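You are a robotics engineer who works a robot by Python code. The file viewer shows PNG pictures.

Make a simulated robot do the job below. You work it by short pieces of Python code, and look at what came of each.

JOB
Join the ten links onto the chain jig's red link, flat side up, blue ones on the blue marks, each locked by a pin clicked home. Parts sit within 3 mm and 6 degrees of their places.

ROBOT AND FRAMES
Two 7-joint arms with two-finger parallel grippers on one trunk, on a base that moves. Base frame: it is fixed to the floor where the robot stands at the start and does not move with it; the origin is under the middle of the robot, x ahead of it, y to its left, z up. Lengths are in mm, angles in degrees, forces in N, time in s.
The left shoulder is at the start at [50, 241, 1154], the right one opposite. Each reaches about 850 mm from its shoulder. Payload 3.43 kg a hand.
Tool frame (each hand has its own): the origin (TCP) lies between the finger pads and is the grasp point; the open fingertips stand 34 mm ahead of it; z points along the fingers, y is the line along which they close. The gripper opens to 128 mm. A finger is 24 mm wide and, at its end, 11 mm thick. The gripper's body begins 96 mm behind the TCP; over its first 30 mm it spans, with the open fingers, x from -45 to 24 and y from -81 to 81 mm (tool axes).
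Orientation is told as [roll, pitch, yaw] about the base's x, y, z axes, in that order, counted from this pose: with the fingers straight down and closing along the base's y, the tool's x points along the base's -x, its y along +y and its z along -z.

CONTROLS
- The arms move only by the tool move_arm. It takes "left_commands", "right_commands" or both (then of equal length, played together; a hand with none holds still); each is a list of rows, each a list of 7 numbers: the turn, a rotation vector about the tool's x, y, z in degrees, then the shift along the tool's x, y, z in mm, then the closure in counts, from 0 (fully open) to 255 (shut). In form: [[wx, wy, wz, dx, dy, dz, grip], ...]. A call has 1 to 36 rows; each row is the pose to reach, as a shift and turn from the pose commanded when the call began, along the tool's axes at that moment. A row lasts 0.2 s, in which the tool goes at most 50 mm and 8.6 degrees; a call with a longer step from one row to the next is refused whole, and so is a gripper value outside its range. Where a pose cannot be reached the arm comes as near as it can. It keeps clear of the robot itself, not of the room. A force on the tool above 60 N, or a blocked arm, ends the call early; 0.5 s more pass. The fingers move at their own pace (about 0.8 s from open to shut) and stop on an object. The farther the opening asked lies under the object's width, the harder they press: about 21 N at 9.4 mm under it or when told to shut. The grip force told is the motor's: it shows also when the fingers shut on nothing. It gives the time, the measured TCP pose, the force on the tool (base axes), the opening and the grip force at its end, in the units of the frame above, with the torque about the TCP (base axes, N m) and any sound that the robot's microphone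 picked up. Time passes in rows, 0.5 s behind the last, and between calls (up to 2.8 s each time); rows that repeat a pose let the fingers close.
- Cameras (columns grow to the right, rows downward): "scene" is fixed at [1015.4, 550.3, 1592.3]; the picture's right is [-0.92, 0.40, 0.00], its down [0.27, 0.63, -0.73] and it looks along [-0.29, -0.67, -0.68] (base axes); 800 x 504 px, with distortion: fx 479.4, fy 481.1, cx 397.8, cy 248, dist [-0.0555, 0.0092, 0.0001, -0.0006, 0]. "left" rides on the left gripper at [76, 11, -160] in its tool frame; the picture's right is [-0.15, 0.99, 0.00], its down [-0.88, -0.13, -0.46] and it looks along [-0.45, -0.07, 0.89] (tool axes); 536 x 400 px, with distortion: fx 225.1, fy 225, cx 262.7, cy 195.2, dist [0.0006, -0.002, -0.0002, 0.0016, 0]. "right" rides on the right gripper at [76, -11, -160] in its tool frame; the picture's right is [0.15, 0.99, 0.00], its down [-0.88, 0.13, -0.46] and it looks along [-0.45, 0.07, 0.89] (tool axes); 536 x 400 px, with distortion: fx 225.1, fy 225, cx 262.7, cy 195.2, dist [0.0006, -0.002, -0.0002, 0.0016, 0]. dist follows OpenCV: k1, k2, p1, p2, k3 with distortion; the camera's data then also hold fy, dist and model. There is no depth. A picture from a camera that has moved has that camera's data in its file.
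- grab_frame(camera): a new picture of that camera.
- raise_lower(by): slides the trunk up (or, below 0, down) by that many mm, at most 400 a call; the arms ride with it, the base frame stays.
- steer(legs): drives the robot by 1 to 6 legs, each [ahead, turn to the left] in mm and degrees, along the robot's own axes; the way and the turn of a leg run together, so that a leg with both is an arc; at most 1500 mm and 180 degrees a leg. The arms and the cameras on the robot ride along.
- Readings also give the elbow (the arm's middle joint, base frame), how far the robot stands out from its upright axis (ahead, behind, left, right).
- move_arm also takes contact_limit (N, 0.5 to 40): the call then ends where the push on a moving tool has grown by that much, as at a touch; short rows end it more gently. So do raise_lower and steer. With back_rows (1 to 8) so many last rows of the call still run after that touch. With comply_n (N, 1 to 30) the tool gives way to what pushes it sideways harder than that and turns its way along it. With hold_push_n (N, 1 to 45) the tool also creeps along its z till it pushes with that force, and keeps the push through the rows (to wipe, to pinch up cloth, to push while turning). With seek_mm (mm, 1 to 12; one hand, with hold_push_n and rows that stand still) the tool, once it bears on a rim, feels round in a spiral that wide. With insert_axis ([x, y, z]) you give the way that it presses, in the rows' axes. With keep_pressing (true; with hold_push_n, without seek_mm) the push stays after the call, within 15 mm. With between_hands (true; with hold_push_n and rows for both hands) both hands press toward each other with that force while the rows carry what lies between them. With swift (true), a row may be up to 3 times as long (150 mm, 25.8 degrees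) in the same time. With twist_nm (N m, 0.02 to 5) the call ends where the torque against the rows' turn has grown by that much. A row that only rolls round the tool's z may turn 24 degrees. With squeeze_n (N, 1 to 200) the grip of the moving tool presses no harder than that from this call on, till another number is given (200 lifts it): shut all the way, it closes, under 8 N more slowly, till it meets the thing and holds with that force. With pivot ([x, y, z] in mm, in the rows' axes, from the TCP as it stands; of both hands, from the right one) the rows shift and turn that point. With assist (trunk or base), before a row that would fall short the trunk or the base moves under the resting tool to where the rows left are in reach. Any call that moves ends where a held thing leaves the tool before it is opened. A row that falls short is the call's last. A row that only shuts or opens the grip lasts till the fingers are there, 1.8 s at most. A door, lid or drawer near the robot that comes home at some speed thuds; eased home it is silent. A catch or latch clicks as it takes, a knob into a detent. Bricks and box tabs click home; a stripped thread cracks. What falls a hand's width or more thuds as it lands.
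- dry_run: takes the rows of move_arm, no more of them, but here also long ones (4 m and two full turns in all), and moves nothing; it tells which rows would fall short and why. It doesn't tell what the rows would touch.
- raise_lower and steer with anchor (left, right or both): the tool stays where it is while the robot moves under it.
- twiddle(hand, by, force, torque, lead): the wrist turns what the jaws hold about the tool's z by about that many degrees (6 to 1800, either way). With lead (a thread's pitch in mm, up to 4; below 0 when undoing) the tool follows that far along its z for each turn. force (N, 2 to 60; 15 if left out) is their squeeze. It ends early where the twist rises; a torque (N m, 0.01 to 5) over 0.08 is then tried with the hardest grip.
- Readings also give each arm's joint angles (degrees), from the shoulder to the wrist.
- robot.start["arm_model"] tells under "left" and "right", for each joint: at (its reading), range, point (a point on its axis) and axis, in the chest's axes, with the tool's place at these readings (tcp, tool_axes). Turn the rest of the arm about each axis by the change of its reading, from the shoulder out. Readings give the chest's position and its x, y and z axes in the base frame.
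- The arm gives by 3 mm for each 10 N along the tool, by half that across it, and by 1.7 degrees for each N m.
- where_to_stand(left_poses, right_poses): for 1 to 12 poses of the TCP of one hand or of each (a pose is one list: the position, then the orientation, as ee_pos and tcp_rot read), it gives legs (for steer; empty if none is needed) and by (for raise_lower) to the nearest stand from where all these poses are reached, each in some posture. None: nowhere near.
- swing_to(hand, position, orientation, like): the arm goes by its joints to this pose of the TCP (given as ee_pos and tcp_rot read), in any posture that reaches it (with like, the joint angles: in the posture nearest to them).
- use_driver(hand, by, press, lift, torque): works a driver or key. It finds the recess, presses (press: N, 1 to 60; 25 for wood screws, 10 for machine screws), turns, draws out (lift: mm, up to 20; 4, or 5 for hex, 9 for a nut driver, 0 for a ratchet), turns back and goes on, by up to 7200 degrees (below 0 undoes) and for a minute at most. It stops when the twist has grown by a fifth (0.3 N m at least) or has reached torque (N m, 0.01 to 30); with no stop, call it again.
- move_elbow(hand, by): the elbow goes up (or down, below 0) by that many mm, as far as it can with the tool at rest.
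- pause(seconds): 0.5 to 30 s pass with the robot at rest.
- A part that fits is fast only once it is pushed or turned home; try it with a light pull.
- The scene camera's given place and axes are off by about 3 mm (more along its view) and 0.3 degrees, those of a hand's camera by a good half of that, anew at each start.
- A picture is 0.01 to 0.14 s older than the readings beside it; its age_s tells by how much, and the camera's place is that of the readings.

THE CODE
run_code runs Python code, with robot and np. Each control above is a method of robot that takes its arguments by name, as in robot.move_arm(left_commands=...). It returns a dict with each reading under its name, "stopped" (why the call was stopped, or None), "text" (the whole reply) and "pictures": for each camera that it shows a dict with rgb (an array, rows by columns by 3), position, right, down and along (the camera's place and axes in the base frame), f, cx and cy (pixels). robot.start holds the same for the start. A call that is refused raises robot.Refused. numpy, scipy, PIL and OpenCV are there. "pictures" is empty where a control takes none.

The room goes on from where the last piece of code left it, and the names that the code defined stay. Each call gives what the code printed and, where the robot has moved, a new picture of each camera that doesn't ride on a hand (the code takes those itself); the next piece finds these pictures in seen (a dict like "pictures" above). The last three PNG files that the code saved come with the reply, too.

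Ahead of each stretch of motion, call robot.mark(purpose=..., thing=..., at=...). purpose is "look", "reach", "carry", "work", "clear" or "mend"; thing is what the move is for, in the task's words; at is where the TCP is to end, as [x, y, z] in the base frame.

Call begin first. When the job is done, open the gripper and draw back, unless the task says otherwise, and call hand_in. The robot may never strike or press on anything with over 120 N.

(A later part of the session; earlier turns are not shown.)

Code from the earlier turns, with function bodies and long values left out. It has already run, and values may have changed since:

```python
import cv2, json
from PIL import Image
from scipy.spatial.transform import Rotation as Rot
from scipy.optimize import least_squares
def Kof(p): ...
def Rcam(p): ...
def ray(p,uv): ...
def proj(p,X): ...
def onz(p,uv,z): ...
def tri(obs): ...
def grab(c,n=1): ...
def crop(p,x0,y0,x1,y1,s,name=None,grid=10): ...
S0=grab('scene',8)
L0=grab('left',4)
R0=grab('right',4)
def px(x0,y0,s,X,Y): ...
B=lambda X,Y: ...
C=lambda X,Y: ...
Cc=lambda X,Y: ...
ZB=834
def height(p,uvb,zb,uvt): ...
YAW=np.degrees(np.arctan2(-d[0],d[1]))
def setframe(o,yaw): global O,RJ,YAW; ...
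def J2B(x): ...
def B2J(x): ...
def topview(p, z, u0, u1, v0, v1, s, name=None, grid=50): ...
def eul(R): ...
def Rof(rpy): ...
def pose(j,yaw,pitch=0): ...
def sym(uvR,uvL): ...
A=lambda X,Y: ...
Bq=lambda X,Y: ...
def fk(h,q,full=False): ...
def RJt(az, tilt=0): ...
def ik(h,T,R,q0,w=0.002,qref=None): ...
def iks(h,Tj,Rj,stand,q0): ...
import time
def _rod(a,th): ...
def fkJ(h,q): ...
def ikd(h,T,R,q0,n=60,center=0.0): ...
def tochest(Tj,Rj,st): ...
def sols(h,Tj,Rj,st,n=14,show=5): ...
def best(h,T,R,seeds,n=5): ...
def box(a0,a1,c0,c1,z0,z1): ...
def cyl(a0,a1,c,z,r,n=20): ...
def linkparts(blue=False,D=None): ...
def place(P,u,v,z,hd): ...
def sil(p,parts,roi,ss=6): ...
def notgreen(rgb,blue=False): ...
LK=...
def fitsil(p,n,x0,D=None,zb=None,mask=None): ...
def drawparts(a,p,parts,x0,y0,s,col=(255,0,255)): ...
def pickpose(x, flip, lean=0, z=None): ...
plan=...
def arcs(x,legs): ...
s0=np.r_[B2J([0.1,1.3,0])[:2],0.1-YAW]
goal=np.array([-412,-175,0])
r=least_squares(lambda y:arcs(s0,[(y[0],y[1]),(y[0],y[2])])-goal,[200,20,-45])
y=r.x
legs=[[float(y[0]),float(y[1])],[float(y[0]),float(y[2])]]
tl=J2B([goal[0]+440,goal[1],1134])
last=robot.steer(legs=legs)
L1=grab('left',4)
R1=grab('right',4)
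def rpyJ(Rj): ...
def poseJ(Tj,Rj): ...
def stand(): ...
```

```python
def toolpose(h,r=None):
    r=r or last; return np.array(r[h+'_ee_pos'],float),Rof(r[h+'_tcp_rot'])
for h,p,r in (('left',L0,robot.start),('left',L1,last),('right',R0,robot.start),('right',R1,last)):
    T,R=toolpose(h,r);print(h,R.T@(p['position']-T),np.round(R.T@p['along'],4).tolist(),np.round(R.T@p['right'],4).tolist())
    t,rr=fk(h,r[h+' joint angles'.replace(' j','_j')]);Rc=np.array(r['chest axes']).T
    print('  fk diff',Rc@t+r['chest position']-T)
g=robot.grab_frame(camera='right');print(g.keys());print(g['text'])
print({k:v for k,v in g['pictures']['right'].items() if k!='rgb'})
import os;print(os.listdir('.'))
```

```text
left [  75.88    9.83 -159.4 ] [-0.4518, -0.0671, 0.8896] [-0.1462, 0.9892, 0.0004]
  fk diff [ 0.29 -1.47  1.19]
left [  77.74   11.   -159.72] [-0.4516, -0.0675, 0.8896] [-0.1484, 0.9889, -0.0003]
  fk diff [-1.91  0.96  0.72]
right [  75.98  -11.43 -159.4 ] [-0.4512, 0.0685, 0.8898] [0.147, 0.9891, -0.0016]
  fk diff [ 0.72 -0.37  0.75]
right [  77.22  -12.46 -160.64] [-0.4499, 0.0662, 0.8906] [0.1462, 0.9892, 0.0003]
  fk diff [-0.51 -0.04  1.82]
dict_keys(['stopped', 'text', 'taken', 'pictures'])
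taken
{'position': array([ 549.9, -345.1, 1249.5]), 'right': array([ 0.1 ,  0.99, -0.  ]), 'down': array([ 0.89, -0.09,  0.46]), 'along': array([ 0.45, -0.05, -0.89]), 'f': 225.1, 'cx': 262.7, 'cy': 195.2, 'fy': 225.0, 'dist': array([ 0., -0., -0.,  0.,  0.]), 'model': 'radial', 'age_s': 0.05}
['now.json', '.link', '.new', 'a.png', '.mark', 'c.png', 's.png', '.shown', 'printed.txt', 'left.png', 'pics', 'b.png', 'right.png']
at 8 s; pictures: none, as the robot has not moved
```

```python
from scipy.interpolate import PchipInterpolator
def cnt(w): return float(np.clip(255*(1-w/128.),0,255))
def measJ(h,r=None):
    T,R=toolpose(h,r);return B2J(T),RJ.T@R
CMD={h:measJ(h) for h in('left','right')};GRIP={'left':0.,'right':0.}
def rotpath(Rs):
    return [Rot.from_matrix(Rs[i].T@Rs[i+1]).as_rotvec() for i in range(len(Rs)-1)]
def dense(h,wps,rw=None,start=None):
    # wps: [(T,R or None),...]; corners are rounded; returns dense poses
    T0,R0_=start or CMD[h];Ts=[np.array(T0,float)];Rs=[R0_]
    for w in wps: Ts.append(np.array(w[0],float));Rs.append(Rs[-1] if w[1] is None else w[1])
    rv=rotpath(Rs);P=[];Q=[];N=60
    for i in range(len(wps)):
        n=max(4,int(max(np.linalg.norm(Ts[i+1]-Ts[i])/1.,np.degrees(np.linalg.norm(rv[i]))*45/8.)))
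        for s in np.arange(n)/n: P.append(Ts[i]+(Ts[i+1]-Ts[i])*s);Q.append(Rs[i]@_rod(rv[i]/max(1e-12,np.linalg.norm(rv[i])),np.linalg.norm(rv[i])*s))
    P.append(Ts[-1]);Q.append(Rs[-1]);P=np.array(P);Q=np.array(Q)
    rw=20 if rw is None else rw
    if rw and len(wps)>1:
        P2=P.copy();Q2=Q.copy()
        for i in range(len(P)):
            k=min(rw,i,len(P)-1-i);P2[i]=P[i-k:i+k+1].mean(0);U,_,Vt=np.linalg.svd(Q[i-k:i+k+1].mean(0));Q2[i]=U@Vt
        P,Q=P2,Q2
    return P,Q
def sample(P,Q,n=None,vmax=45.,v0=14.,v1=8.):
    ang=np.degrees(Rot.from_matrix(np.transpose(Q[:-1],(0,2,1))@Q[1:]).magnitude())
    ds=np.maximum(np.maximum(np.linalg.norm(np.diff(P,axis=0),axis=1),ang*vmax/8.2),1e-6);s=np.r_[0,np.cumsum(ds)];m=(s[1:]+s[:-1])/2
    acc=16.;v=np.minimum(vmax,np.minimum(np.sqrt(v0**2+2*acc*m),np.sqrt(v1**2+2*acc*.7*(s[-1]-m))));t=np.r_[0,np.cumsum(ds/v)]
    n=max(n or 0,int(np.ceil(t[-1])),1);idx=np.interp(np.arange(1,n+1)/n*t[-1],t,np.arange(len(P)));out=[]
    for x in idx:
        i=min(int(x),len(P)-2);f=x-i;U,_,Vt=np.linalg.svd(Q[i]*(1-f)+Q[i+1]*f);out.append((P[i]*(1-f)+P[i+1]*f,U@Vt))
    return out
def torows(h,poses,grips,start=None):
    T0,R0_=start or CMD[h];rows=[];prev=np.zeros(3)
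    for (T,R),g in zip(poses,grips):
        w=Rot.from_matrix(R0_.T@R).as_rotvec();a=np.linalg.norm(w)
        if a>1e-6:
            w2=w*(a-2*np.pi)/a
            if np.linalg.norm(w2-prev)<np.linalg.norm(w-prev): w=w2
        prev=w;rows.append([float(x) for x in np.r_[np.degrees(w),R0_.T@(T-T0),g]])
    return rows
def plan(moves,hold=0):
    # moves: {hand: dict(wps=..., grip=counts or None, gfrom=fraction, vmax..)}
    D={h:dense(h,m['wps'],m.get('rw')) for h,m in moves.items()};kw=lambda m:{k:m[k] for k in('vmax','v0','v1') if k in m}
    n=max(len(sample(*D[h],**kw(m))) for h,m in moves.items());out={}
    for h,m in moves.items():
        ps=sample(*D[h],n=n,**kw(m));ps+= [ps[-1]]*hold;g=m.get('grip');g=GRIP[h] if g is None else g
        out[h]=(ps,[g if (i+1)/n>m.get('gfrom',0) else GRIP[h] for i in range(len(ps))])
    return out
def dry(pl):
    kw={}
    for h,(ps,gs) in pl.items():
        k=int(np.ceil(len(ps)/36));ii=list(range(len(ps)-1,-1,-k))[::-1];kw[h+'_commands']=torows(h,[ps[i] for i in ii],[gs[i] for i in ii])
    t=robot.dry_run(**kw)['text'];print('dry(%d rows):'%len(ps),t);return t
def report(hs):
    for h in hs:
        T,R=measJ(h);Tc,Rc=CMD[h]
        print(h,'at',T.round(1),'err',(T-Tc).round(1),np.degrees(Rot.from_matrix(R@Rc.T).as_rotvec()).round(1),'F',(RJ.T@np.array(last[h+'_wrist_force'])).round(1),'w',last[h+'_gripper_width'],'g',last[h+'_grasp_force'],'q',np.round(last[h+'_joint angles']).astype(int).tolist())
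    ex=[l for l in last['text'].split('\n') if not l.startswith(('left_','right_','clock','trunk travel','robot x','stands out','chest ','stops so far'))]
    if ex: print('  >>',' | '.join(ex))
def run(pl,quiet=False,**kw):
    global last
    n=len(next(iter(pl.values()))[0]);nc=int(np.ceil(n/36));edges=np.linspace(0,n,nc+1).round().astype(int)
    for a,b in zip(edges[:-1],edges[1:]):
        last=robot.move_arm(**{h+'_commands':torows(h,ps[a:b],gs[a:b]) for h,(ps,gs) in pl.items()},**kw)
        for h,(ps,gs) in pl.items(): CMD[h]=ps[b-1];GRIP[h]=gs[b-1]
        if last['stopped'] or 'commanded pose is now' in last['text']:
            print('STOP',last['stopped'])
            for h in pl: CMD[h]=measJ(h)
            break
    if not quiet: report(pl.keys())
    return last
def mark(purpose,thing,Tj): robot.mark(purpose=purpose,thing=thing,at=[float(round(v,1)) for v in J2B(Tj)])
for n,dv in dict(G1=(-3,4),G2=(-4,5),G3=(-3.7,5),G4=(-4,6),G5=(-5,8),G6=(-6,10),G7=(-8,8),B1=(-3,4),B2=(-3,4),B3=(-3,6)).items(): LK[n]=[LK[n][0]+dv[0],LK[n][1]+dv[1],LK[n][2]]
LK['G6'][2]=-99.3;LK['G7'][2]=171
T,R=pickpose(LK['G4'],0,0);Tc,Rc=CMD['right'];hov=T+[0,0,60]
Tl,Rl=CMD['left'];parkL=np.array([0,230,1010.])
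pl=plan({'right':dict(wps=[((Tc+hov)/2+[0,-30,10],RJt(80)),(hov,R)],grip=cnt(62)),'left':dict(wps=[(parkL,RJt(-175))],grip=cnt(62))})
dry(pl)
st=stand()
for n,h,fl,ln,k in [('G4','right',0,0,1),('G5','right',1,-12,2),('G5','right',0,-12,2),('B1','left',1,0,3),('B1','left',0,0,3),('G6','right',0,0,4),('G7','right',1,0,5),('G7','right',0,0,5),('B2','left',1,0,6),('B2','left',0,0,6)]:
    T,R=tochest(*pickpose(LK[n],fl,ln),st);Tj,Rj=pickpose([40,-29-39*k,90],fl,ln);T2,R2=tochest(Tj+[0,0,26],Rj,st)
    o=[]
    for TT,RR in((T,R),(T2,R2)):
        bb=None
        for q7 in(-120,0,120):
            q,e,P=ikd(h,TT,RR,[88,25,-95,80,-88,82,q7],50,30)
            if bb is None or e<bb[1]-.1:bb=(q,e)
        o.append(bb)
    print(n,h,fl,o[0][0].round(),round(o[0][1]),o[1][0].round(),round(o[1][1]))
```

```text
dry(29 rows): right hand would fall short: row 21, 22, 23, 24, 25, 26, 27, 28, 29 (row 21: joint 1, 2 at its end (1 is at the shoulder); short by 12.0 mm and 5.0 degrees; another posture of the arm reaches the last pose; with assist the robot looks for a place from which the rows are in reach)
G4 right 0 [ 87.  13. -96.  46. -87.  84.  71.] 0 [  94.    8. -100.   74.  -84.   82.  -14.] 0
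G5 right 1 [ 85.  34. -89.  45. -93.  73.   9.] 0 [ 100.    2. -111.   70.  -76.   86.  164.] 0
G5 right 0 [  87.   35.  -94.   47.  -90.   71. -170.] 3 [  97.    3. -106.   70.  -81.   90.  -15.] 0
B1 left 1 [ 90.  35. -98.  86. -90.  82.  86.] 0 [ 93.  -5. -98.  63. -84.  83. -32.] 0
B1 left 0 [ 90.  35. -98.  86. -90.  82. -94.] 0 [  94.   -6. -101.   63.  -81.   82.  148.] 0
G6 right 0 [ 86.  43. -92.  41. -88.  84. 107.] 0 [  94.   29. -100.   93.  -87.   82.  -16.] 0
G7 right 1 [ 85.  61. -91.  79. -91.  84.  37.] 0 [  96.   35. -101.   98.  -87.   81.  162.] 0
G7 right 0 [  85.   61.  -92.   79.  -91.   84. -143.] 0 [ 94.  36. -99.  97. -88.  83. -18.] 0
B2 left 1 [  92.   23. -101.  104.  -91.   79.   35.] 0 [  82.  -21.  -78.   42. -107.   93.  -28.] 75
B2 left 0 [  92.   23. -101.  104.  -90.   79. -145.] 0 [  82.  -21.  -79.   42. -106.   92.  152.] 77
at 8 s; pictures: scene
```

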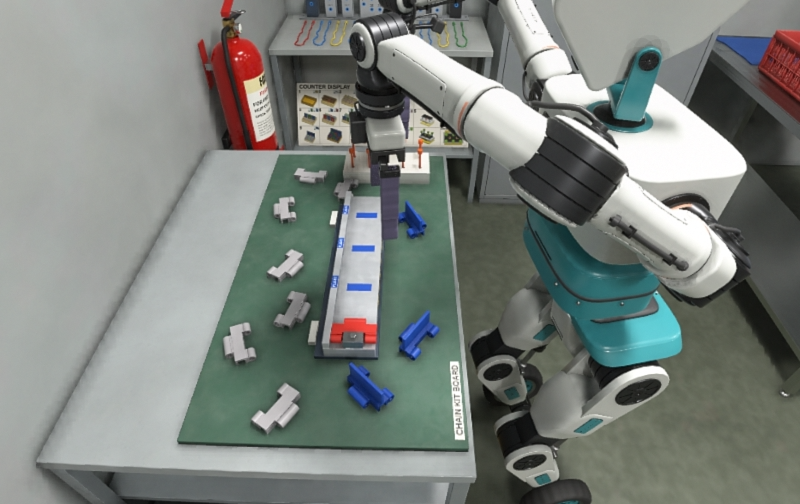

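```python
T,R=pickpose(LK['G1'],0,0);hov=T+[0,0,50]
pl=plan({'left':dict(wps=[(hov+[-25,-25,55],RJt(-55)),(hov,R)],grip=cnt(62))})
t=dry(pl)
```

```text
dry(19 rows): every row is in reach
at 8 s; pictures: scene
```

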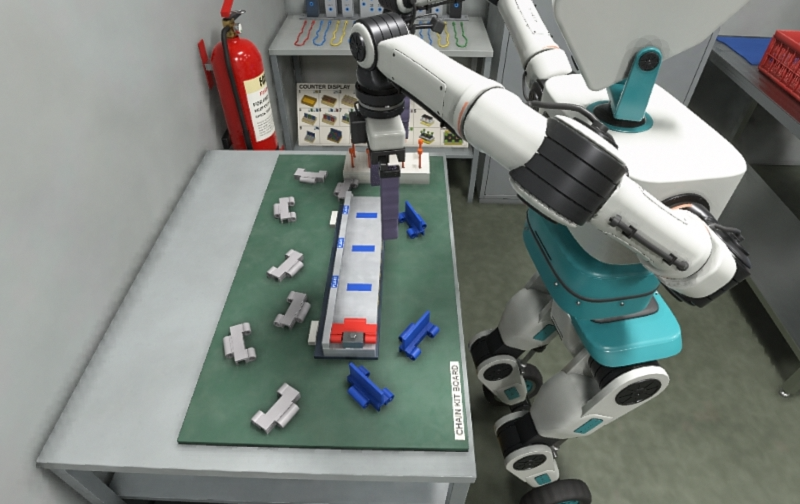

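```python
mark('reach','grey link',hov);run(pl)
IM=[]
def shot(h,tag,n=3):
    p=grab(h,n);p['hand']=h;p['tag']=tag;p['meas']=measJ(h);p['cmd']=CMD[h];p['w']=last[h+'_gripper_width'];p['q']=last[h+'_joint angles'];IM.append(p);return p
p=shot('left','G1hover')
crop(p,0,0,536,300,2.4,'a.png',50)
x,e=fitsil(p,'G1',LK['G1']);print(x,e)
a=crop(p,200,60,330,180,9,'b.png')
```

```text
left at [132.6 127.1 920.1] err [-1.5 -1.2  0.1] [0.1 0.  0. ] F [-0.7 -0.6 -0.1] w 62.6 g 0.0 q [103, 14, -125, 44, -58, 78, -19]
  >> left joints allow a turn about the tool's z of: [150.0, -190.0]
[154.34 114.14 -32.23] 372.91278076171875
at 13 s; pictures: scene, a.png, b.png
```

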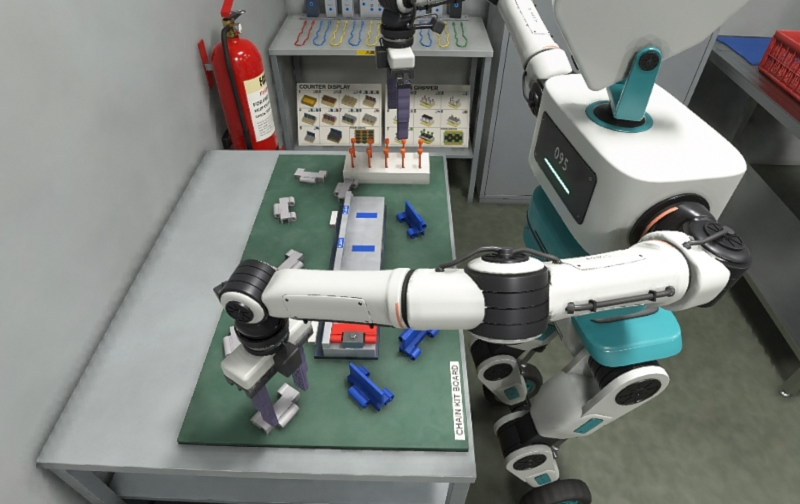

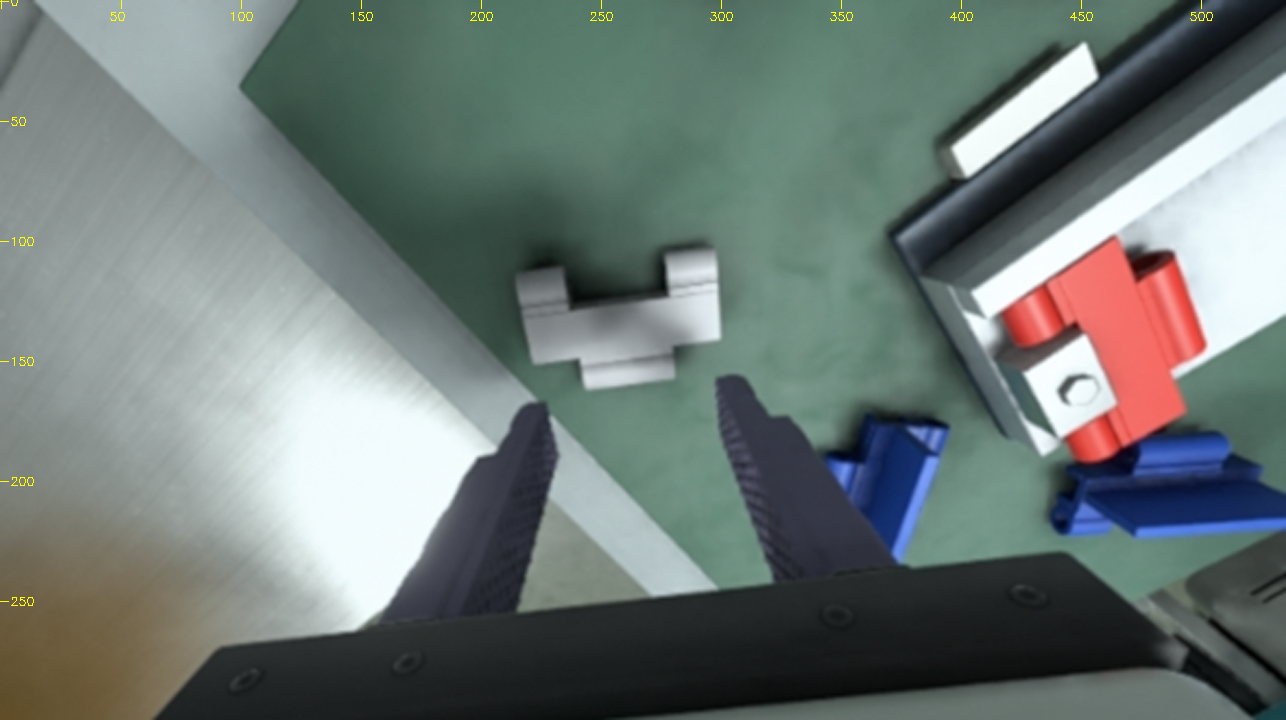

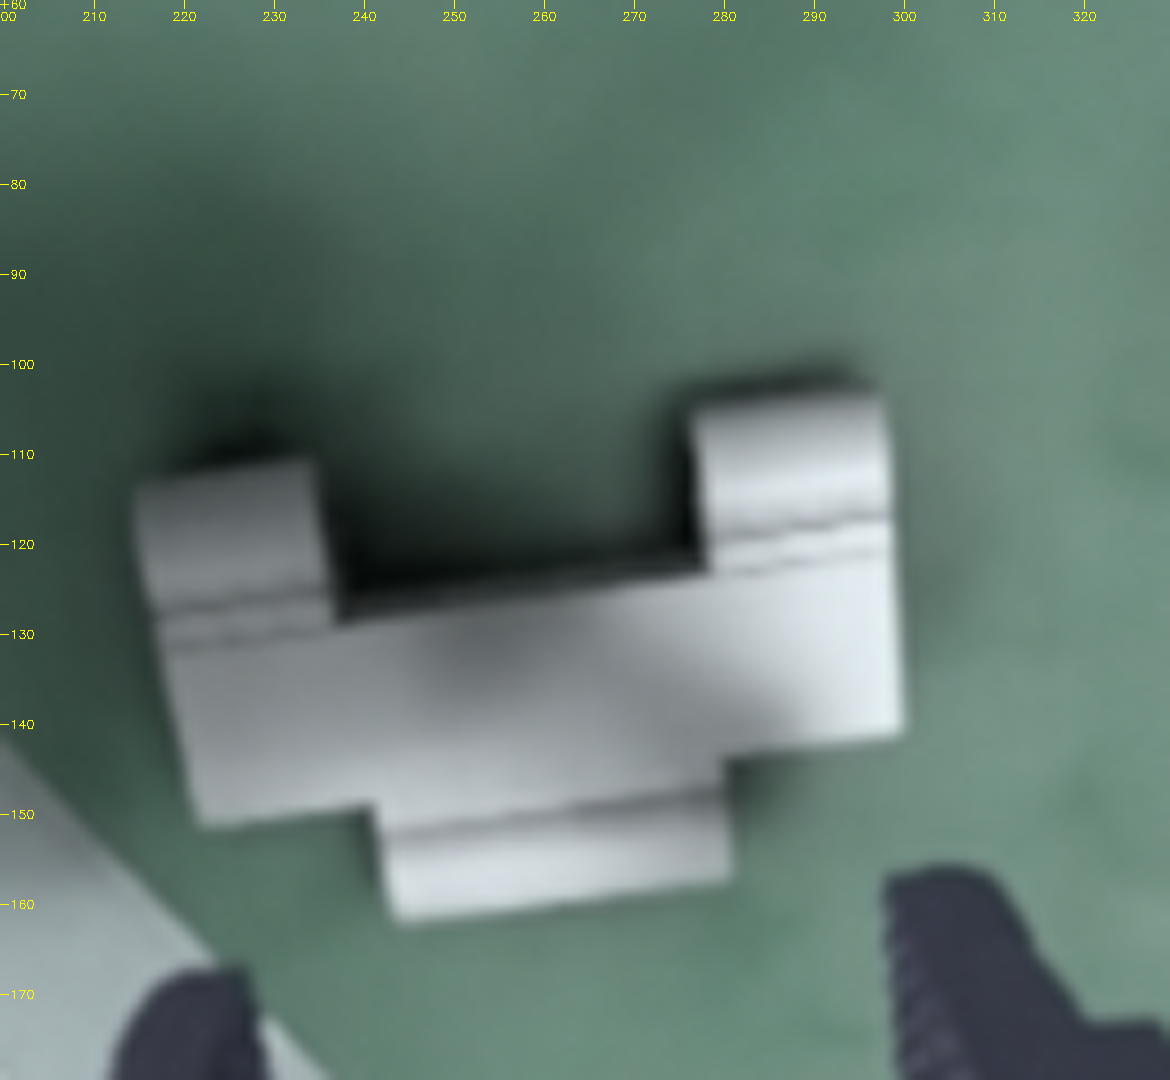

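```python
from scipy.ndimage import map_coordinates, gaussian_filter
PR={};SG={};P0={}
def defp(n,v,s):
    PR[n]=float(v);P0[n]=float(v);SG[n]=s
for n,v,s in [('W',84,2),('p',39,2),('r',7,1),('b',21,2),('wc',40,2),('wo',21,2),('H',14,2),('fh',30,3),('ft',4,1),('zb',834,5),('zj',860,5),('hw',16,4),('ju',-2.5,8),('jv',4,8),('jy',0,1),
 ('jw',84,3),('wt',14,2),('jl',459,5),('j0',0,4),('ru',41,3),('rv',-35,5),('mu',41,3),('mv',-152,5),('mw',25,2),('ml',10,1),
 ('ku',-111,8),('kv',-597,12),('ky',0,1),('kz',868,4),('kw',230,8),('kl',100,4),('s1u',118,8),('s1v',-45,8),('s2v',-385,10),('sz',846,5),('sw',7,2),('sl',25,2),('bu0',-160,8),('bu1',318,8),('bv0',-683,12),('bv1',172,8),('by',0,1)]: defp(n,v,s)
for n,x in LK.items():
    for k,v,s in zip('uvh',x,(6,6,4)): defp(n+k,v,s)
for c,sp,sr in(('left',1.7,.17),('right',1.7,.17),('scene',3,.3)):
    for i in range(6): defp('%s%d'%(c,i),0,sp if i<3 else sr)
def Rz(d): a=np.radians(d);c,s=np.cos(a),np.sin(a);return np.array([[c,-s,0],[s,c,0],[0,0,1.]])
def rv2R(w): w=np.radians(w);a=np.linalg.norm(w);return np.eye(3) if a<1e-12 else _rod(w/a,a)
def rect(x0,x1,y0,y1,z): c=[(x0,y0,z),(x1,y0,z),(x1,y1,z),(x0,y1,z)];return [(c[i],c[(i+1)%4]) for i in range(4)]
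def g_link(P,blue=False):
    W,p,r,b,wc,wo,H=[P[k] for k in('W','p','r','b','wc','wo','H')];ai=W/2-wo;nk=p/2-r+1.5
    E=[((b/2,-ai,H),(b/2,ai,H))];Cy=[(-p/2,r,r,-wc/2,wc/2,-1)];Bx=[((-b/2,-W/2,0),(b/2,W/2,H)),((-nk,-wc/2,2),(0,wc/2,H))]
    for s in(-1,1):
        E+=[((-b/2,s*wc/2,H),(-b/2,s*W/2,H)),((-b/2,s*W/2,H),(nk,s*W/2,H)),((b/2,s*ai,H),(nk,s*ai,H)),((-b/2,s*wc/2,H),(-nk,s*wc/2,H)),((-b/2,s*W/2,0),(-b/2,s*W/2,H))]
        lo,hi=sorted((s*ai,s*W/2));Cy.append((p/2,r,r,lo,hi,1));Bx.append(((0,lo,2),(nk,hi,H)))
    if blue:
        f=P['ft']/2;Z=H+P['fh'];Bx.append(((-f,-W/2,H),(f,W/2,Z)));E+=rect(-f,f,-W/2,W/2,Z)+[((x,y,H),(x,y,Z)) for x in(-f,f) for y in(-W/2,W/2)]
    return E,Cy,Bx
def g_jig(P):
    z=P['zj'];zw=z+P['hw'];v1=P['j0'];v0=-P['jl'];E=[((0,v0,z),(0,v1,z)),((0,v0,z),(P['jw'],v0,z))]+rect(P['jw'],P['jw']+P['wt'],v0,v1,zw)
    for i in range(3):
        c=P['mv']-3*P['p']*i;E+=rect(P['mu']-P['mw'],P['mu']+P['mw'],c-P['ml'],c+P['ml'],z)
    return E,[],[((0,v0,P['zb']),(P['jw']+P['wt'],v1,z)),((P['jw'],v0,z),(P['jw']+P['wt'],v1,zw)),((21,-28,z),(61,-3,z+18))]
def jigpose(P): return Rz(P['jy']),np.array([P['ju'],P['jv'],0])
def o_red(P): R,t=jigpose(P);return g_link(P),(R@Rz(90),t+R@[P['ru'],P['rv'],P['zj']])
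def o_jig(P): return g_jig(P),jigpose(P)
def o_rack(P): return (rect(0,P['kw'],-P['kl']/2,P['kl']/2,P['kz']),[],[((0,-P['kl']/2,P['zb']),(P['kw'],P['kl']/2,P['kz']))]),(Rz(P['ky']),np.array([P['ku'],P['kv'],0]))
def o_stops(P): return (sum([rect(P['s1u']-P['sw'],P['s1u']+P['sw'],v-P['sl'],v+P['sl'],P['sz']) for v in(P['s1v'],P['s2v'])],[]),[],[]),(Rz(P['by']),np.zeros(3))
def o_board(P): return (rect(P['bu0'],P['bu1'],P['bv0'],P['bv1'],P['zb']),[],[]),(Rz(P['by']),np.zeros(3))
def o_loose(n): return lambda P:(g_link(P,n[0]=='B'),(Rz(P[n+'h']),np.array([P[n+'u'],P[n+'v'],P['zb']])))
OBJ=dict(red=o_red,jig=o_jig,rack=o_rack,stops=o_stops,board=o_board)
for n in LK: OBJ[n]=o_loose(n)
MT={'left':(np.array([76,11,-159.7]),np.array([[-.1473,.9891,0],[-.8799,-.1311,-.4567],[-.4517,-.0673,.8896]]).T),'right':(np.array([76,-11,-159.7]),np.array([[.1473,.9891,0],[-.8799,.1311,-.4567],[-.4517,.0673,.8896]]).T)}
def orth(M): U,_,Vt=np.linalg.svd(M);return U@Vt
MT={h:(t,orth(R)) for h,(t,R) in MT.items()}
NIM=[0]
def addimg(p,objs,h=None,meas=None):
    NIM[0]+=1;p['id']='i%d_'%NIM[0];p['objs']=list(objs);h=p.setdefault('hand',h);p['g']=gaussian_filter(p['rgb'].astype('f4'),(.5,.5,0))
    Tc=B2J(p['position']);Rc=RJ.T@Rcam(p)
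    if h=='scene': p['T']=Tc;p['R']=Rc;return p
    R1_=Rc@MT[h][1].T;T2,R2=p['meas'] if meas is None else meas;R=orth(R1_+R2);p['R']=R;p['T']=(Tc-R@MT[h][0]+T2)/2
    for i in range(6): defp(p['id']+str(i),0,.5 if i<3 else .08)
    return p
def tool(p,P): d=[P[p['id']+str(i)] for i in range(6)];return p['T']+d[:3],rv2R(d[3:])@p['R']
def cam(p,P):
    h=p['hand'];d=np.array([P[h+str(i)] for i in range(6)])
    if h=='scene': return p['T']+p['R']@d[:3],p['R']@rv2R(d[3:])
    T,R=tool(p,P);return T+R@(MT[h][0]+d[:3]),R@MT[h][1]@rv2R(d[3:])
def pj(p,C,X):
    Xc=(np.asarray(X)-C[0])@C[1];z=np.where(Xc[...,2]>5,Xc[...,2],np.nan);x=Xc[...,0]/z;y=Xc[...,1]/z;k=p['dist'];r2=x*x+y*y;f=1+k[0]*r2+k[1]*r2*r2
    return np.stack([(x*f+2*k[2]*x*y+k[3]*(r2+2*x*x))*p['f']+p['cx'],(y*f+k[2]*(r2+2*y*y)+2*k[3]*x*y)*p['fy']+p['cy']],-1)
def hitbox(o,X,lo,hi,e=.25):
    d=X-o;d=np.where(np.abs(d)<1e-9,1e-9,d);t0=(np.array(lo)+e-o)/d;t1=(np.array(hi)-e-o)/d;a=np.minimum(t0,t1).max(1);b=np.maximum(t0,t1).min(1);return (a<b)&(a<1)&(b>0)
def hitcyl(o,X,c,z,r,a0,a1,e=.25):
    d=X-o;ox,oz=o[0]-c,o[2]-z;A_=d[:,0]**2+d[:,2]**2+1e-12;B_=ox*d[:,0]+oz*d[:,2];D=B_**2-A_*(ox*ox+oz*oz-(r-e)**2);s=np.sqrt(np.maximum(D,0))
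    dy=np.where(np.abs(d[:,1])<1e-9,1e-9,d[:,1]);t0=(a0+e-o[1])/dy;t1=(a1-e-o[1])/dy;a=np.maximum((-B_-s)/A_,np.minimum(t0,t1));b=np.minimum((-B_+s)/A_,np.maximum(t0,t1));return (D>0)&(a<b)&(a<1)&(b>0)
def handboxes(w):
    B=[((-50,-100,-140),(27,100,-94))]
    for s in(-1,1):
        for t,z1,z0,xx in((13,36,0,14),(19,8,-100,15)):
            lo,hi=sorted((s*(w/2-1.5),s*(w/2+t)));B.append(((-xx,lo,z0),(xx,hi,z1)))
    return B
def getobj(n,p,P):
    f=OBJ[n];return f(P,p) if getattr(f,'needs',0) else f(P)
def evalpts(G,d):
    (E,Cy,Bx),(R,t)=G;out=[]
    if len(d['e']): E=np.array(E,float)[d['e']];out.append(E[:,0]+(E[:,1]-E[:,0])*d['t'][:,None])
    if len(d['c']): C=np.array(Cy,float)[d['c']];out.append(np.stack([C[:,0]+C[:,2]*np.cos(d['a']),C[:,3]+(C[:,4]-C[:,3])*d['s'],C[:,1]+C[:,2]*np.sin(d['a'])],1))
    return np.vstack(out)@R.T+t
def samples(p,P,step=2.5):
    C=cam(p,P);Gs={n:getobj(n,p,P) for n in p['objs']};out={}
    for n,G in Gs.items():
        (E,Cy,Bx),(R,t)=G;o=R.T@(C[0]-t);e=[];tt=[];c=[];a=[];s=[];da=[];ds=[]
        for i,(A_,B_) in enumerate(E):
            A_=np.array(A_,float);B_=np.array(B_,float);L=np.linalg.norm(B_-A_);sc=p['f']/np.linalg.norm((A_+B_)/2-o);m=min(int(L*sc/step),40);mg=1.5/(L*sc+1e-9)
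            if m and mg<.45: e+=[i]*m;tt+=list(mg+(1-2*mg)*(np.arange(m)+.5)/m)
        for i,(cx_,cz,r,a0,a1,sd) in enumerate(Cy):
            D=np.hypot(o[0]-cx_,o[2]-cz);th=np.arctan2(o[2]-cz,o[0]-cx_);sc=p['f']/np.linalg.norm(o-[cx_,(a0+a1)/2,cz]);m=max(1,int((a1-a0)*sc/step));ok=lambda an:np.cos(an)*sd>-.45 and np.sin(an)>-.6 or sd==0
            for an in(th+np.arccos(min(1,r/D)),th-np.arccos(min(1,r/D))):
                if ok(an): c+=[i]*m;a+=[an]*m;s+=list(.1+.8*(np.arange(m)+.5)/m);da+=[0]*m;ds+=[.01]*m
            m=max(4,int(6.28*r*sc/step))
            for an in np.arange(m)*2*np.pi/m:
                if ok(an):
                    for q in(0,1): c.append(i);a.append(an);s.append(q);da.append(.02);ds.append(0)
        d=dict(e=np.array(e,int),t=np.array(tt),c=np.array(c,int),a=np.array(a),s=np.array(s,float))
        if len(e)+len(c)==0: continue
        X=evalpts(G,d);X2=evalpts(G,dict(d,t=d['t']+.003,a=d['a']+da,s=d['s']+ds));uv=pj(p,C,X);tg=pj(p,C,X2)-uv;nr=np.stack([-tg[:,1],tg[:,0]],1)/(np.linalg.norm(tg,axis=1)[:,None]+1e-12)
        Hh,Ww=p['rgb'].shape[:2];v=(uv[:,0]>5)&(uv[:,0]<Ww-6)&(uv[:,1]>5)&(uv[:,1]<Hh-6)
        for n2,((E2,Cy2,Bx2),(R2,t2)) in Gs.items():
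            o2=R2.T@(C[0]-t2);Y=(X-t2)@R2
            for lo,hi in Bx2: v&=~hitbox(o2,Y,lo,hi)
            for q in Cy2: v&=~hitcyl(o2,Y,*q[:5])
        if p['hand']!='scene':
            T,Rt=tool(p,P);o2=Rt.T@(C[0]-T);Y=(X-T)@Rt
            for lo,hi in handboxes(p['w']): v&=~hitbox(o2,Y,lo,hi,0)
        if 'excl' in p: v&=~p['excl'](uv)
        if v.any():
            ve,vc=v[:len(e)],v[len(e):];out[n]=dict(e=d['e'][ve],t=d['t'][ve],c=d['c'][vc],a=d['a'][vc],s=d['s'][vc],uv=uv[v],nr=nr[v])
    return out
def search(p,d,R):
    ss=np.arange(-R-.5,R+.51,.25);tg=np.stack([d['nr'][:,1],-d['nr'][:,0]],1);prof=0
    for k in(-1,0,1):
        Q=d['uv'][:,None]+ss[None,:,None]*d['nr'][:,None]+k*.8*tg[:,None]
        prof=prof+np.stack([map_coordinates(p['g'][...,c],[Q[...,1],Q[...,0]],order=1) for c in range(3)],-1)/3
    g=np.linalg.norm(prof[:,4:]-prof[:,:-4],axis=2);g=gaussian_filter(g,(0,1.2));s=ss[2:-2]
    pk=(g[:,1:-1]>=g[:,2:])&(g[:,1:-1]>g[:,:-2]);sc=pk*g[:,1:-1]*np.exp(-.5*(s[1:-1]/(R*.7))**2);i=sc.argmax(1)+1;k=np.arange(len(i))
    a,b,c=g[k,i-1],g[k,i],g[k,i+1];off=s[i]+.25*np.clip(.5*(a-c)/(a-2*b+c-1e-9),-.5,.5);w=np.clip((b-5)/25,0,1)*(sc.max(1)>0)
    d['m']=d['uv']+off[:,None]*d['nr'];d['w']=w
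class Trk(dict):
    def __getitem__(s,k): s.used.add(k);return dict.__getitem__(s,k)
def fit(imgs,free,Rs=(4,3,2,1.5,1.5),sig=.6,verbose=True):
    isfree=free if callable(free) else (lambda n:n in free)
    for R in Rs:
        blocks=[];names=[]
        for p in imgs:
            for n,d in samples(p,PR).items():
                search(p,d,R);f=lambda P,p=p,n=n,d=d:((pj(p,cam(p,P),evalpts(getobj(n,p,P),d))-d['m'])*d['nr']).sum(1)
                T=Trk(PR);T.used=set();r=f(T);cols={}
                for k in T.used:
                    if isfree(k): Q=dict(PR);Q[k]+=.02;cols[k]=(f(Q)-r)/.02
                blocks.append((r,cols,d['w'],p,n))
        names=sorted({k for b in blocks for k in b[1]});ix={k:i for i,k in enumerate(names)};r=np.concatenate([b[0] for b in blocks]);w0=np.concatenate([b[2] for b in blocks]);Jm=np.zeros((len(r),len(names)));o=0
        for b in blocks:
            for k,c in b[1].items(): Jm[o:o+len(c),ix[k]]=c
            o+=len(b[0])
        pr=np.array([(PR[k]-P0[k]) for k in names]);sg=np.array([SG[k] for k in names]);dx=np.zeros(len(names))
        for it in range(6):
            rr=r+Jm@dx;w=w0/(1+(rr/(.3*R))**2)/sig**2;Hs=Jm.T@(Jm*w[:,None])+np.diag(1/sg**2);dx=-np.linalg.solve(Hs,Jm.T@(w*r)+pr/sg**2)
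        for k,x in zip(names,dx): PR[k]+=x
    rr=r+Jm@dx;sd=dict(zip(names,np.sqrt(np.diag(np.linalg.inv(Hs)))))
    if verbose: print('n',int((w0>.3).sum()),'medres %.2f'%np.median(np.abs(rr[w0>.3])))
    return sd
def show(p,x0,y0,x1,y1,s,name=None,grid=0):
    a=crop(p,x0,y0,x1,y1,s,None,grid)
    for n,d in samples(p,PR,1.5).items():
        for q in (d['uv']-[x0,y0]+.5)*s-.5: cv2.circle(a,(int(round(q[0])),int(round(q[1]))),1,(255,0,255) if n!='red' else (0,255,255),-1)
    if name: Image.fromarray(a).save(name)
    return a
def pp(ks,sd=None): print(' '.join('%s=%.2f'%(k,PR[k])+('(%.2f)'%sd[k] if sd and k in sd else '') for k in ks))
ALL=list(OBJ)
addimg(S0,ALL,'scene')
for q,h in((L0,'left'),(R0,'right')): q['w']=128;addimg(q,['rack','board'],h,measJ(h,robot.start))
L1['w']=R1['w']=128
addimg(L1,ALL,'left',(B2J([794.3,-24.1,1134.2]),RJ.T@Rof([-.1,0,-13.8])));addimg(R1,ALL,'right',(B2J([628.1,-351.9,1089.]),RJ.T@Rof([0,-.1,-14.1])))
addimg(IM[0],ALL)
show(L1,0,0,536,270,2.6,'a.png');show(IM[0],180,0,536,240,3.6,'b.png');
```

```text
at 13 s; pictures: a.png, b.png
```

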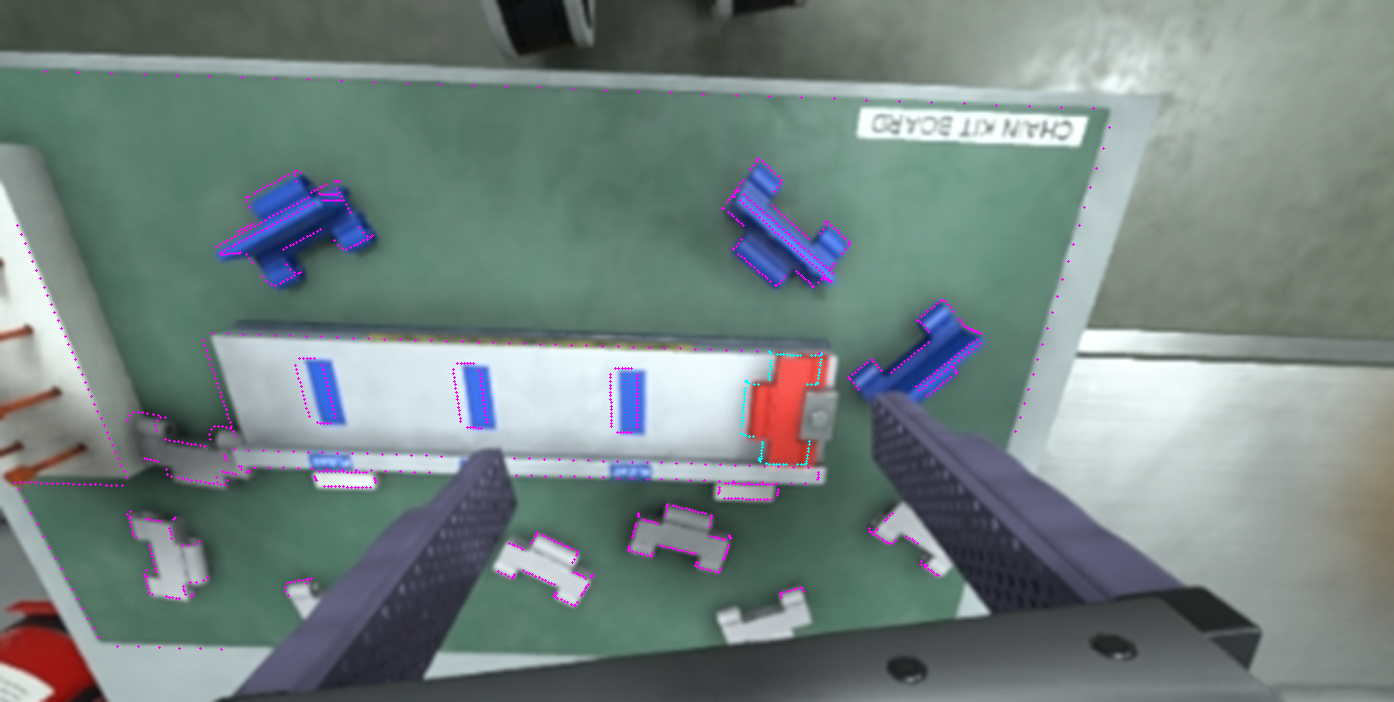

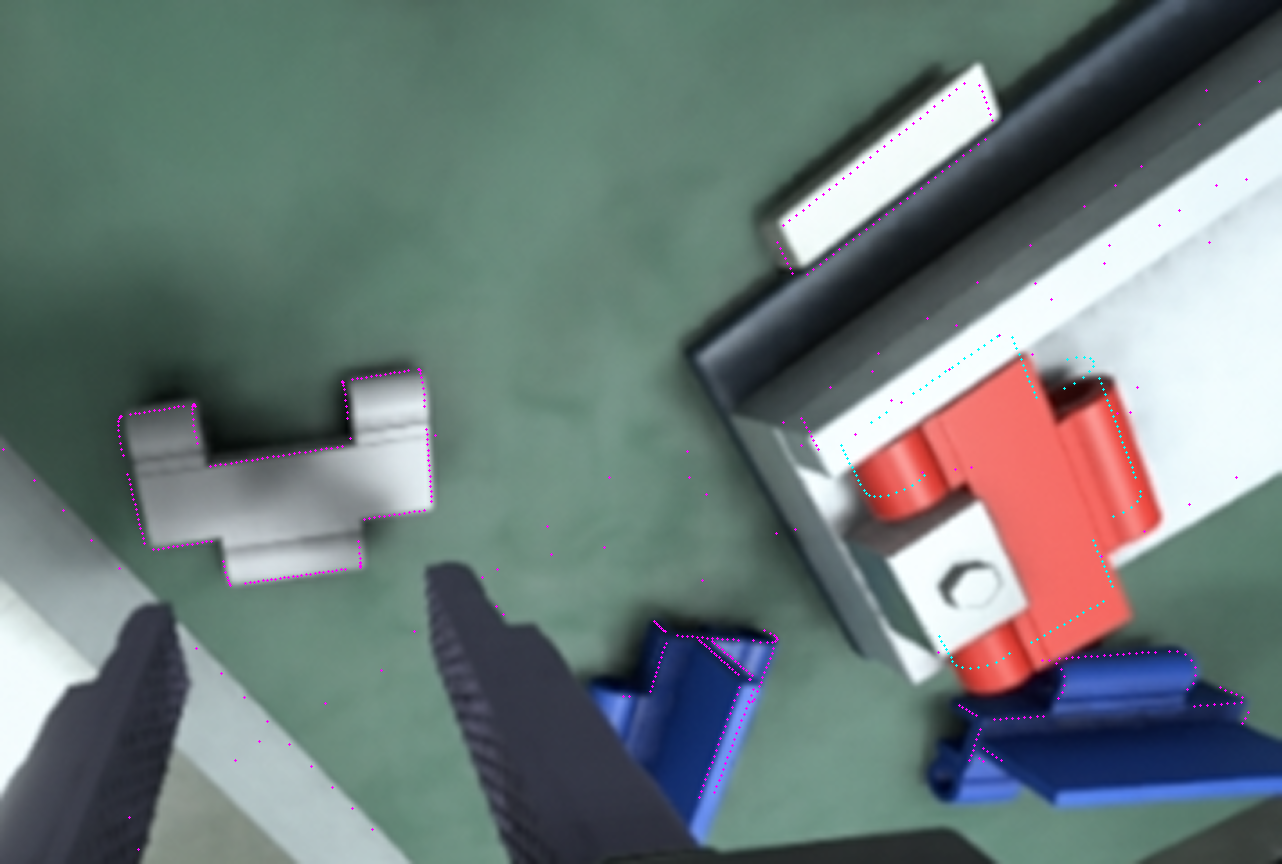

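```python
def pj(p,C,X):
    Xc=(np.asarray(X)-C[0])@C[1];z=np.where(Xc[...,2]>5,Xc[...,2],np.nan);x=Xc[...,0]/z;y=Xc[...,1]/z;k=p['dist'];r2=x*x+y*y;r2=np.where(r2<3,r2,np.nan);f=1+k[0]*r2+k[1]*r2*r2
    return np.stack([(x*f+2*k[2]*x*y+k[3]*(r2+2*x*x))*p['f']+p['cx'],(y*f+k[2]*(r2+2*y*y)+2*k[3]*x*y)*p['fy']+p['cy']],-1)
I0=lambda X,Y:(IM[0],px(180,0,3.6,X,Y));Lq=lambda X,Y:(L1,px(70,110,5,X,Y));Rq=lambda X,Y:(R1,px(240,130,5,X,Y))
for n,o in dict(far=[I0(1027,352),Lq(1124,345),Rq(1013,604)],near=[I0(1131,617),Lq(1143,130),Rq(1138,437)],wall=[I0(812,440),Lq(1237,381)],jigc=[I0(918,683),Lq(1259,134)],m3=[Lq(237,142),Rq(307,208)],m3b=[Lq(317,267),Rq(305,335)],m1=[Lq(891,163),Rq(887,392)],end=[Lq(57,94),Rq(159,116)],stop=[I0(980,63),Lq(1025,411)]).items():
    X,e=tri(o);print(n,B2J(X),np.array(e).ravel())
```

```text
far [ 76.79 -38.6  881.41] [-0.42  0.7  -0.13 -0.45 -0.27  0.53]
near [ -7.13 -40.35 877.54] [-1.46 -1.05 -0.7  -0.76  1.05  0.69]
wall [ 90.98   7.45 884.25] [-0.38  0.66 -0.25  0.14]
jigc [ -2.99   6.07 866.13] [-0.35  0.52 -0.32  0.14]
m3 [  12.35 -382.43  861.74] [-0.01 -0.39 -0.15  0.37]
m3b [  61.29 -362.78  862.29] [ 0.03 -0.53 -0.2   0.51]
m1 [  12.37 -131.98  860.23] [ 0.04 -0.61 -0.28  0.52]
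end [  -3.45 -445.53  862.14] [-0.02 -0.26 -0.1   0.25]
stop [126.42 -73.04 844.23] [ 0.08 -0.15  0.03 -0.03]
at 13 s; pictures: none, as the robot has not moved
```

```python
for k,v in dict(zj=863,hw=17,ju=-4,jv=7,j0=0,jl=453,jw=83,ru=41,rv=-36,mu=41,mv=-148,zb=835,kv=-592,kw=226,s1u=119,s1v=-48,sz=844,scene0=2.5,scene1=-3).items(): PR[k]=v;P0[k]=v
P0['scene0']=P0['scene1']=0
BASE=[S0,L0,R0,L1,R1,IM[0]]
dims=['W','p','r','b','wc','wo','H','fh','ft']
t0=time.time()
fit(BASE,lambda n:n not in dims and n not in('mw','ml','sw','sl'),Rs=(5,4,3))
sd=fit(BASE,lambda n:True,Rs=(3,2,2,1.5,1.5));print(time.time()-t0)
pp(dims+'zb zj hw ju jv jy jw wt jl j0 ru rv mu mv mw ml ku kv ky kz kw kl sz by'.split(),sd)
for c in('left','right','scene'): pp([c+str(i) for i in range(6)],sd)
for n in LK: pp([n+k for k in 'uvh'])
for q in BASE[1:]: pp([q['id']+str(i) for i in range(6)])
show(L1,0,0,536,270,2.6,'a.png');show(IM[0],180,0,536,240,3.6,'b.png');show(S0,215,130,455,440,4,'c.png');
```

```text
n 3175 medres 0.25
n 3113 medres 0.14
11.423399925231934
W=83.12(0.18) p=38.23(0.07) r=7.79(0.05) b=20.89(0.13) wc=41.06(0.21) wo=20.35(0.13) H=15.36(0.15) fh=32.45(0.22) ft=5.46(0.12) zb=828.86(1.15) zj=864.33(1.13) hw=15.47(0.31) ju=-3.32(0.42) jv=7.48(2.28) jy=-0.12(0.08) jw=81.62(0.22) wt=13.35(0.18) jl=452.28(2.29) j0=-0.02(2.26) ru=39.71(0.23) rv=-34.94(2.25) mu=39.65(0.24) mv=-149.56(2.25) mw=24.72(0.20) ml=9.65(0.12) ku=-120.69(0.86) kv=-599.29(0.89) ky=-0.19(0.11) kz=864.72(1.15) kw=231.10(0.47) kl=100.88(0.24) sz=840.92(1.18) by=-0.15(0.07)
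left0=0.19(0.57) left1=-0.93(0.52) left2=0.53(1.06) left3=0.01(0.07) left4=-0.02(0.06) left5=0.02(0.08)
right0=1.46(0.95) right1=0.22(0.90) right2=-1.94(1.09) right3=-0.03(0.10) right4=-0.02(0.08) right5=0.11(0.09)
scene0=1.23(1.09) scene1=-0.06(1.07) scene2=0.01(1.23) scene3=-0.27(0.04) scene4=0.12(0.07) scene5=-0.17(0.06)
G1u=154.99 G1v=115.28 G1h=-32.63
G2u=258.30 G2v=-16.34 G2h=-158.61
G3u=166.49 G3v=-101.22 G3h=-14.05
G4u=202.22 G4v=-225.36 G4h=-28.99
G5u=246.56 G5v=-421.26 G5h=-166.49
G6u=204.15 G6v=-567.55 G6h=-99.55
G7u=102.07 G7v=-507.32 G7h=172.02
B1u=8.12 B1v=74.73 B1h=-134.52
B2u=-78.95 B2v=-39.55 B2h=144.76
B3u=-75.69 B3v=-375.26 B3h=24.49
i2_0=1.36 i2_1=-0.12 i2_2=0.60 i2_3=0.04 i2_4=-0.16 i2_5=0.07
i3_0=-0.37 i3_1=0.10 i3_2=-0.08 i3_3=0.00 i3_4=0.05 i3_5=0.02
i4_0=-1.20 i4_1=0.33 i4_2=0.48 i4_3=0.06 i4_4=0.14 i4_5=-0.05
i5_0=0.21 i5_1=-0.19 i5_2=0.24 i5_3=-0.01 i5_4=-0.05 i5_5=-0.04
i6_0=0.05 i6_1=-0.08 i6_2=-1.12 i6_3=0.03 i6_4=-0.06 i6_5=-0.03
at 13 s; pictures: a.png, b.png, c.png
```

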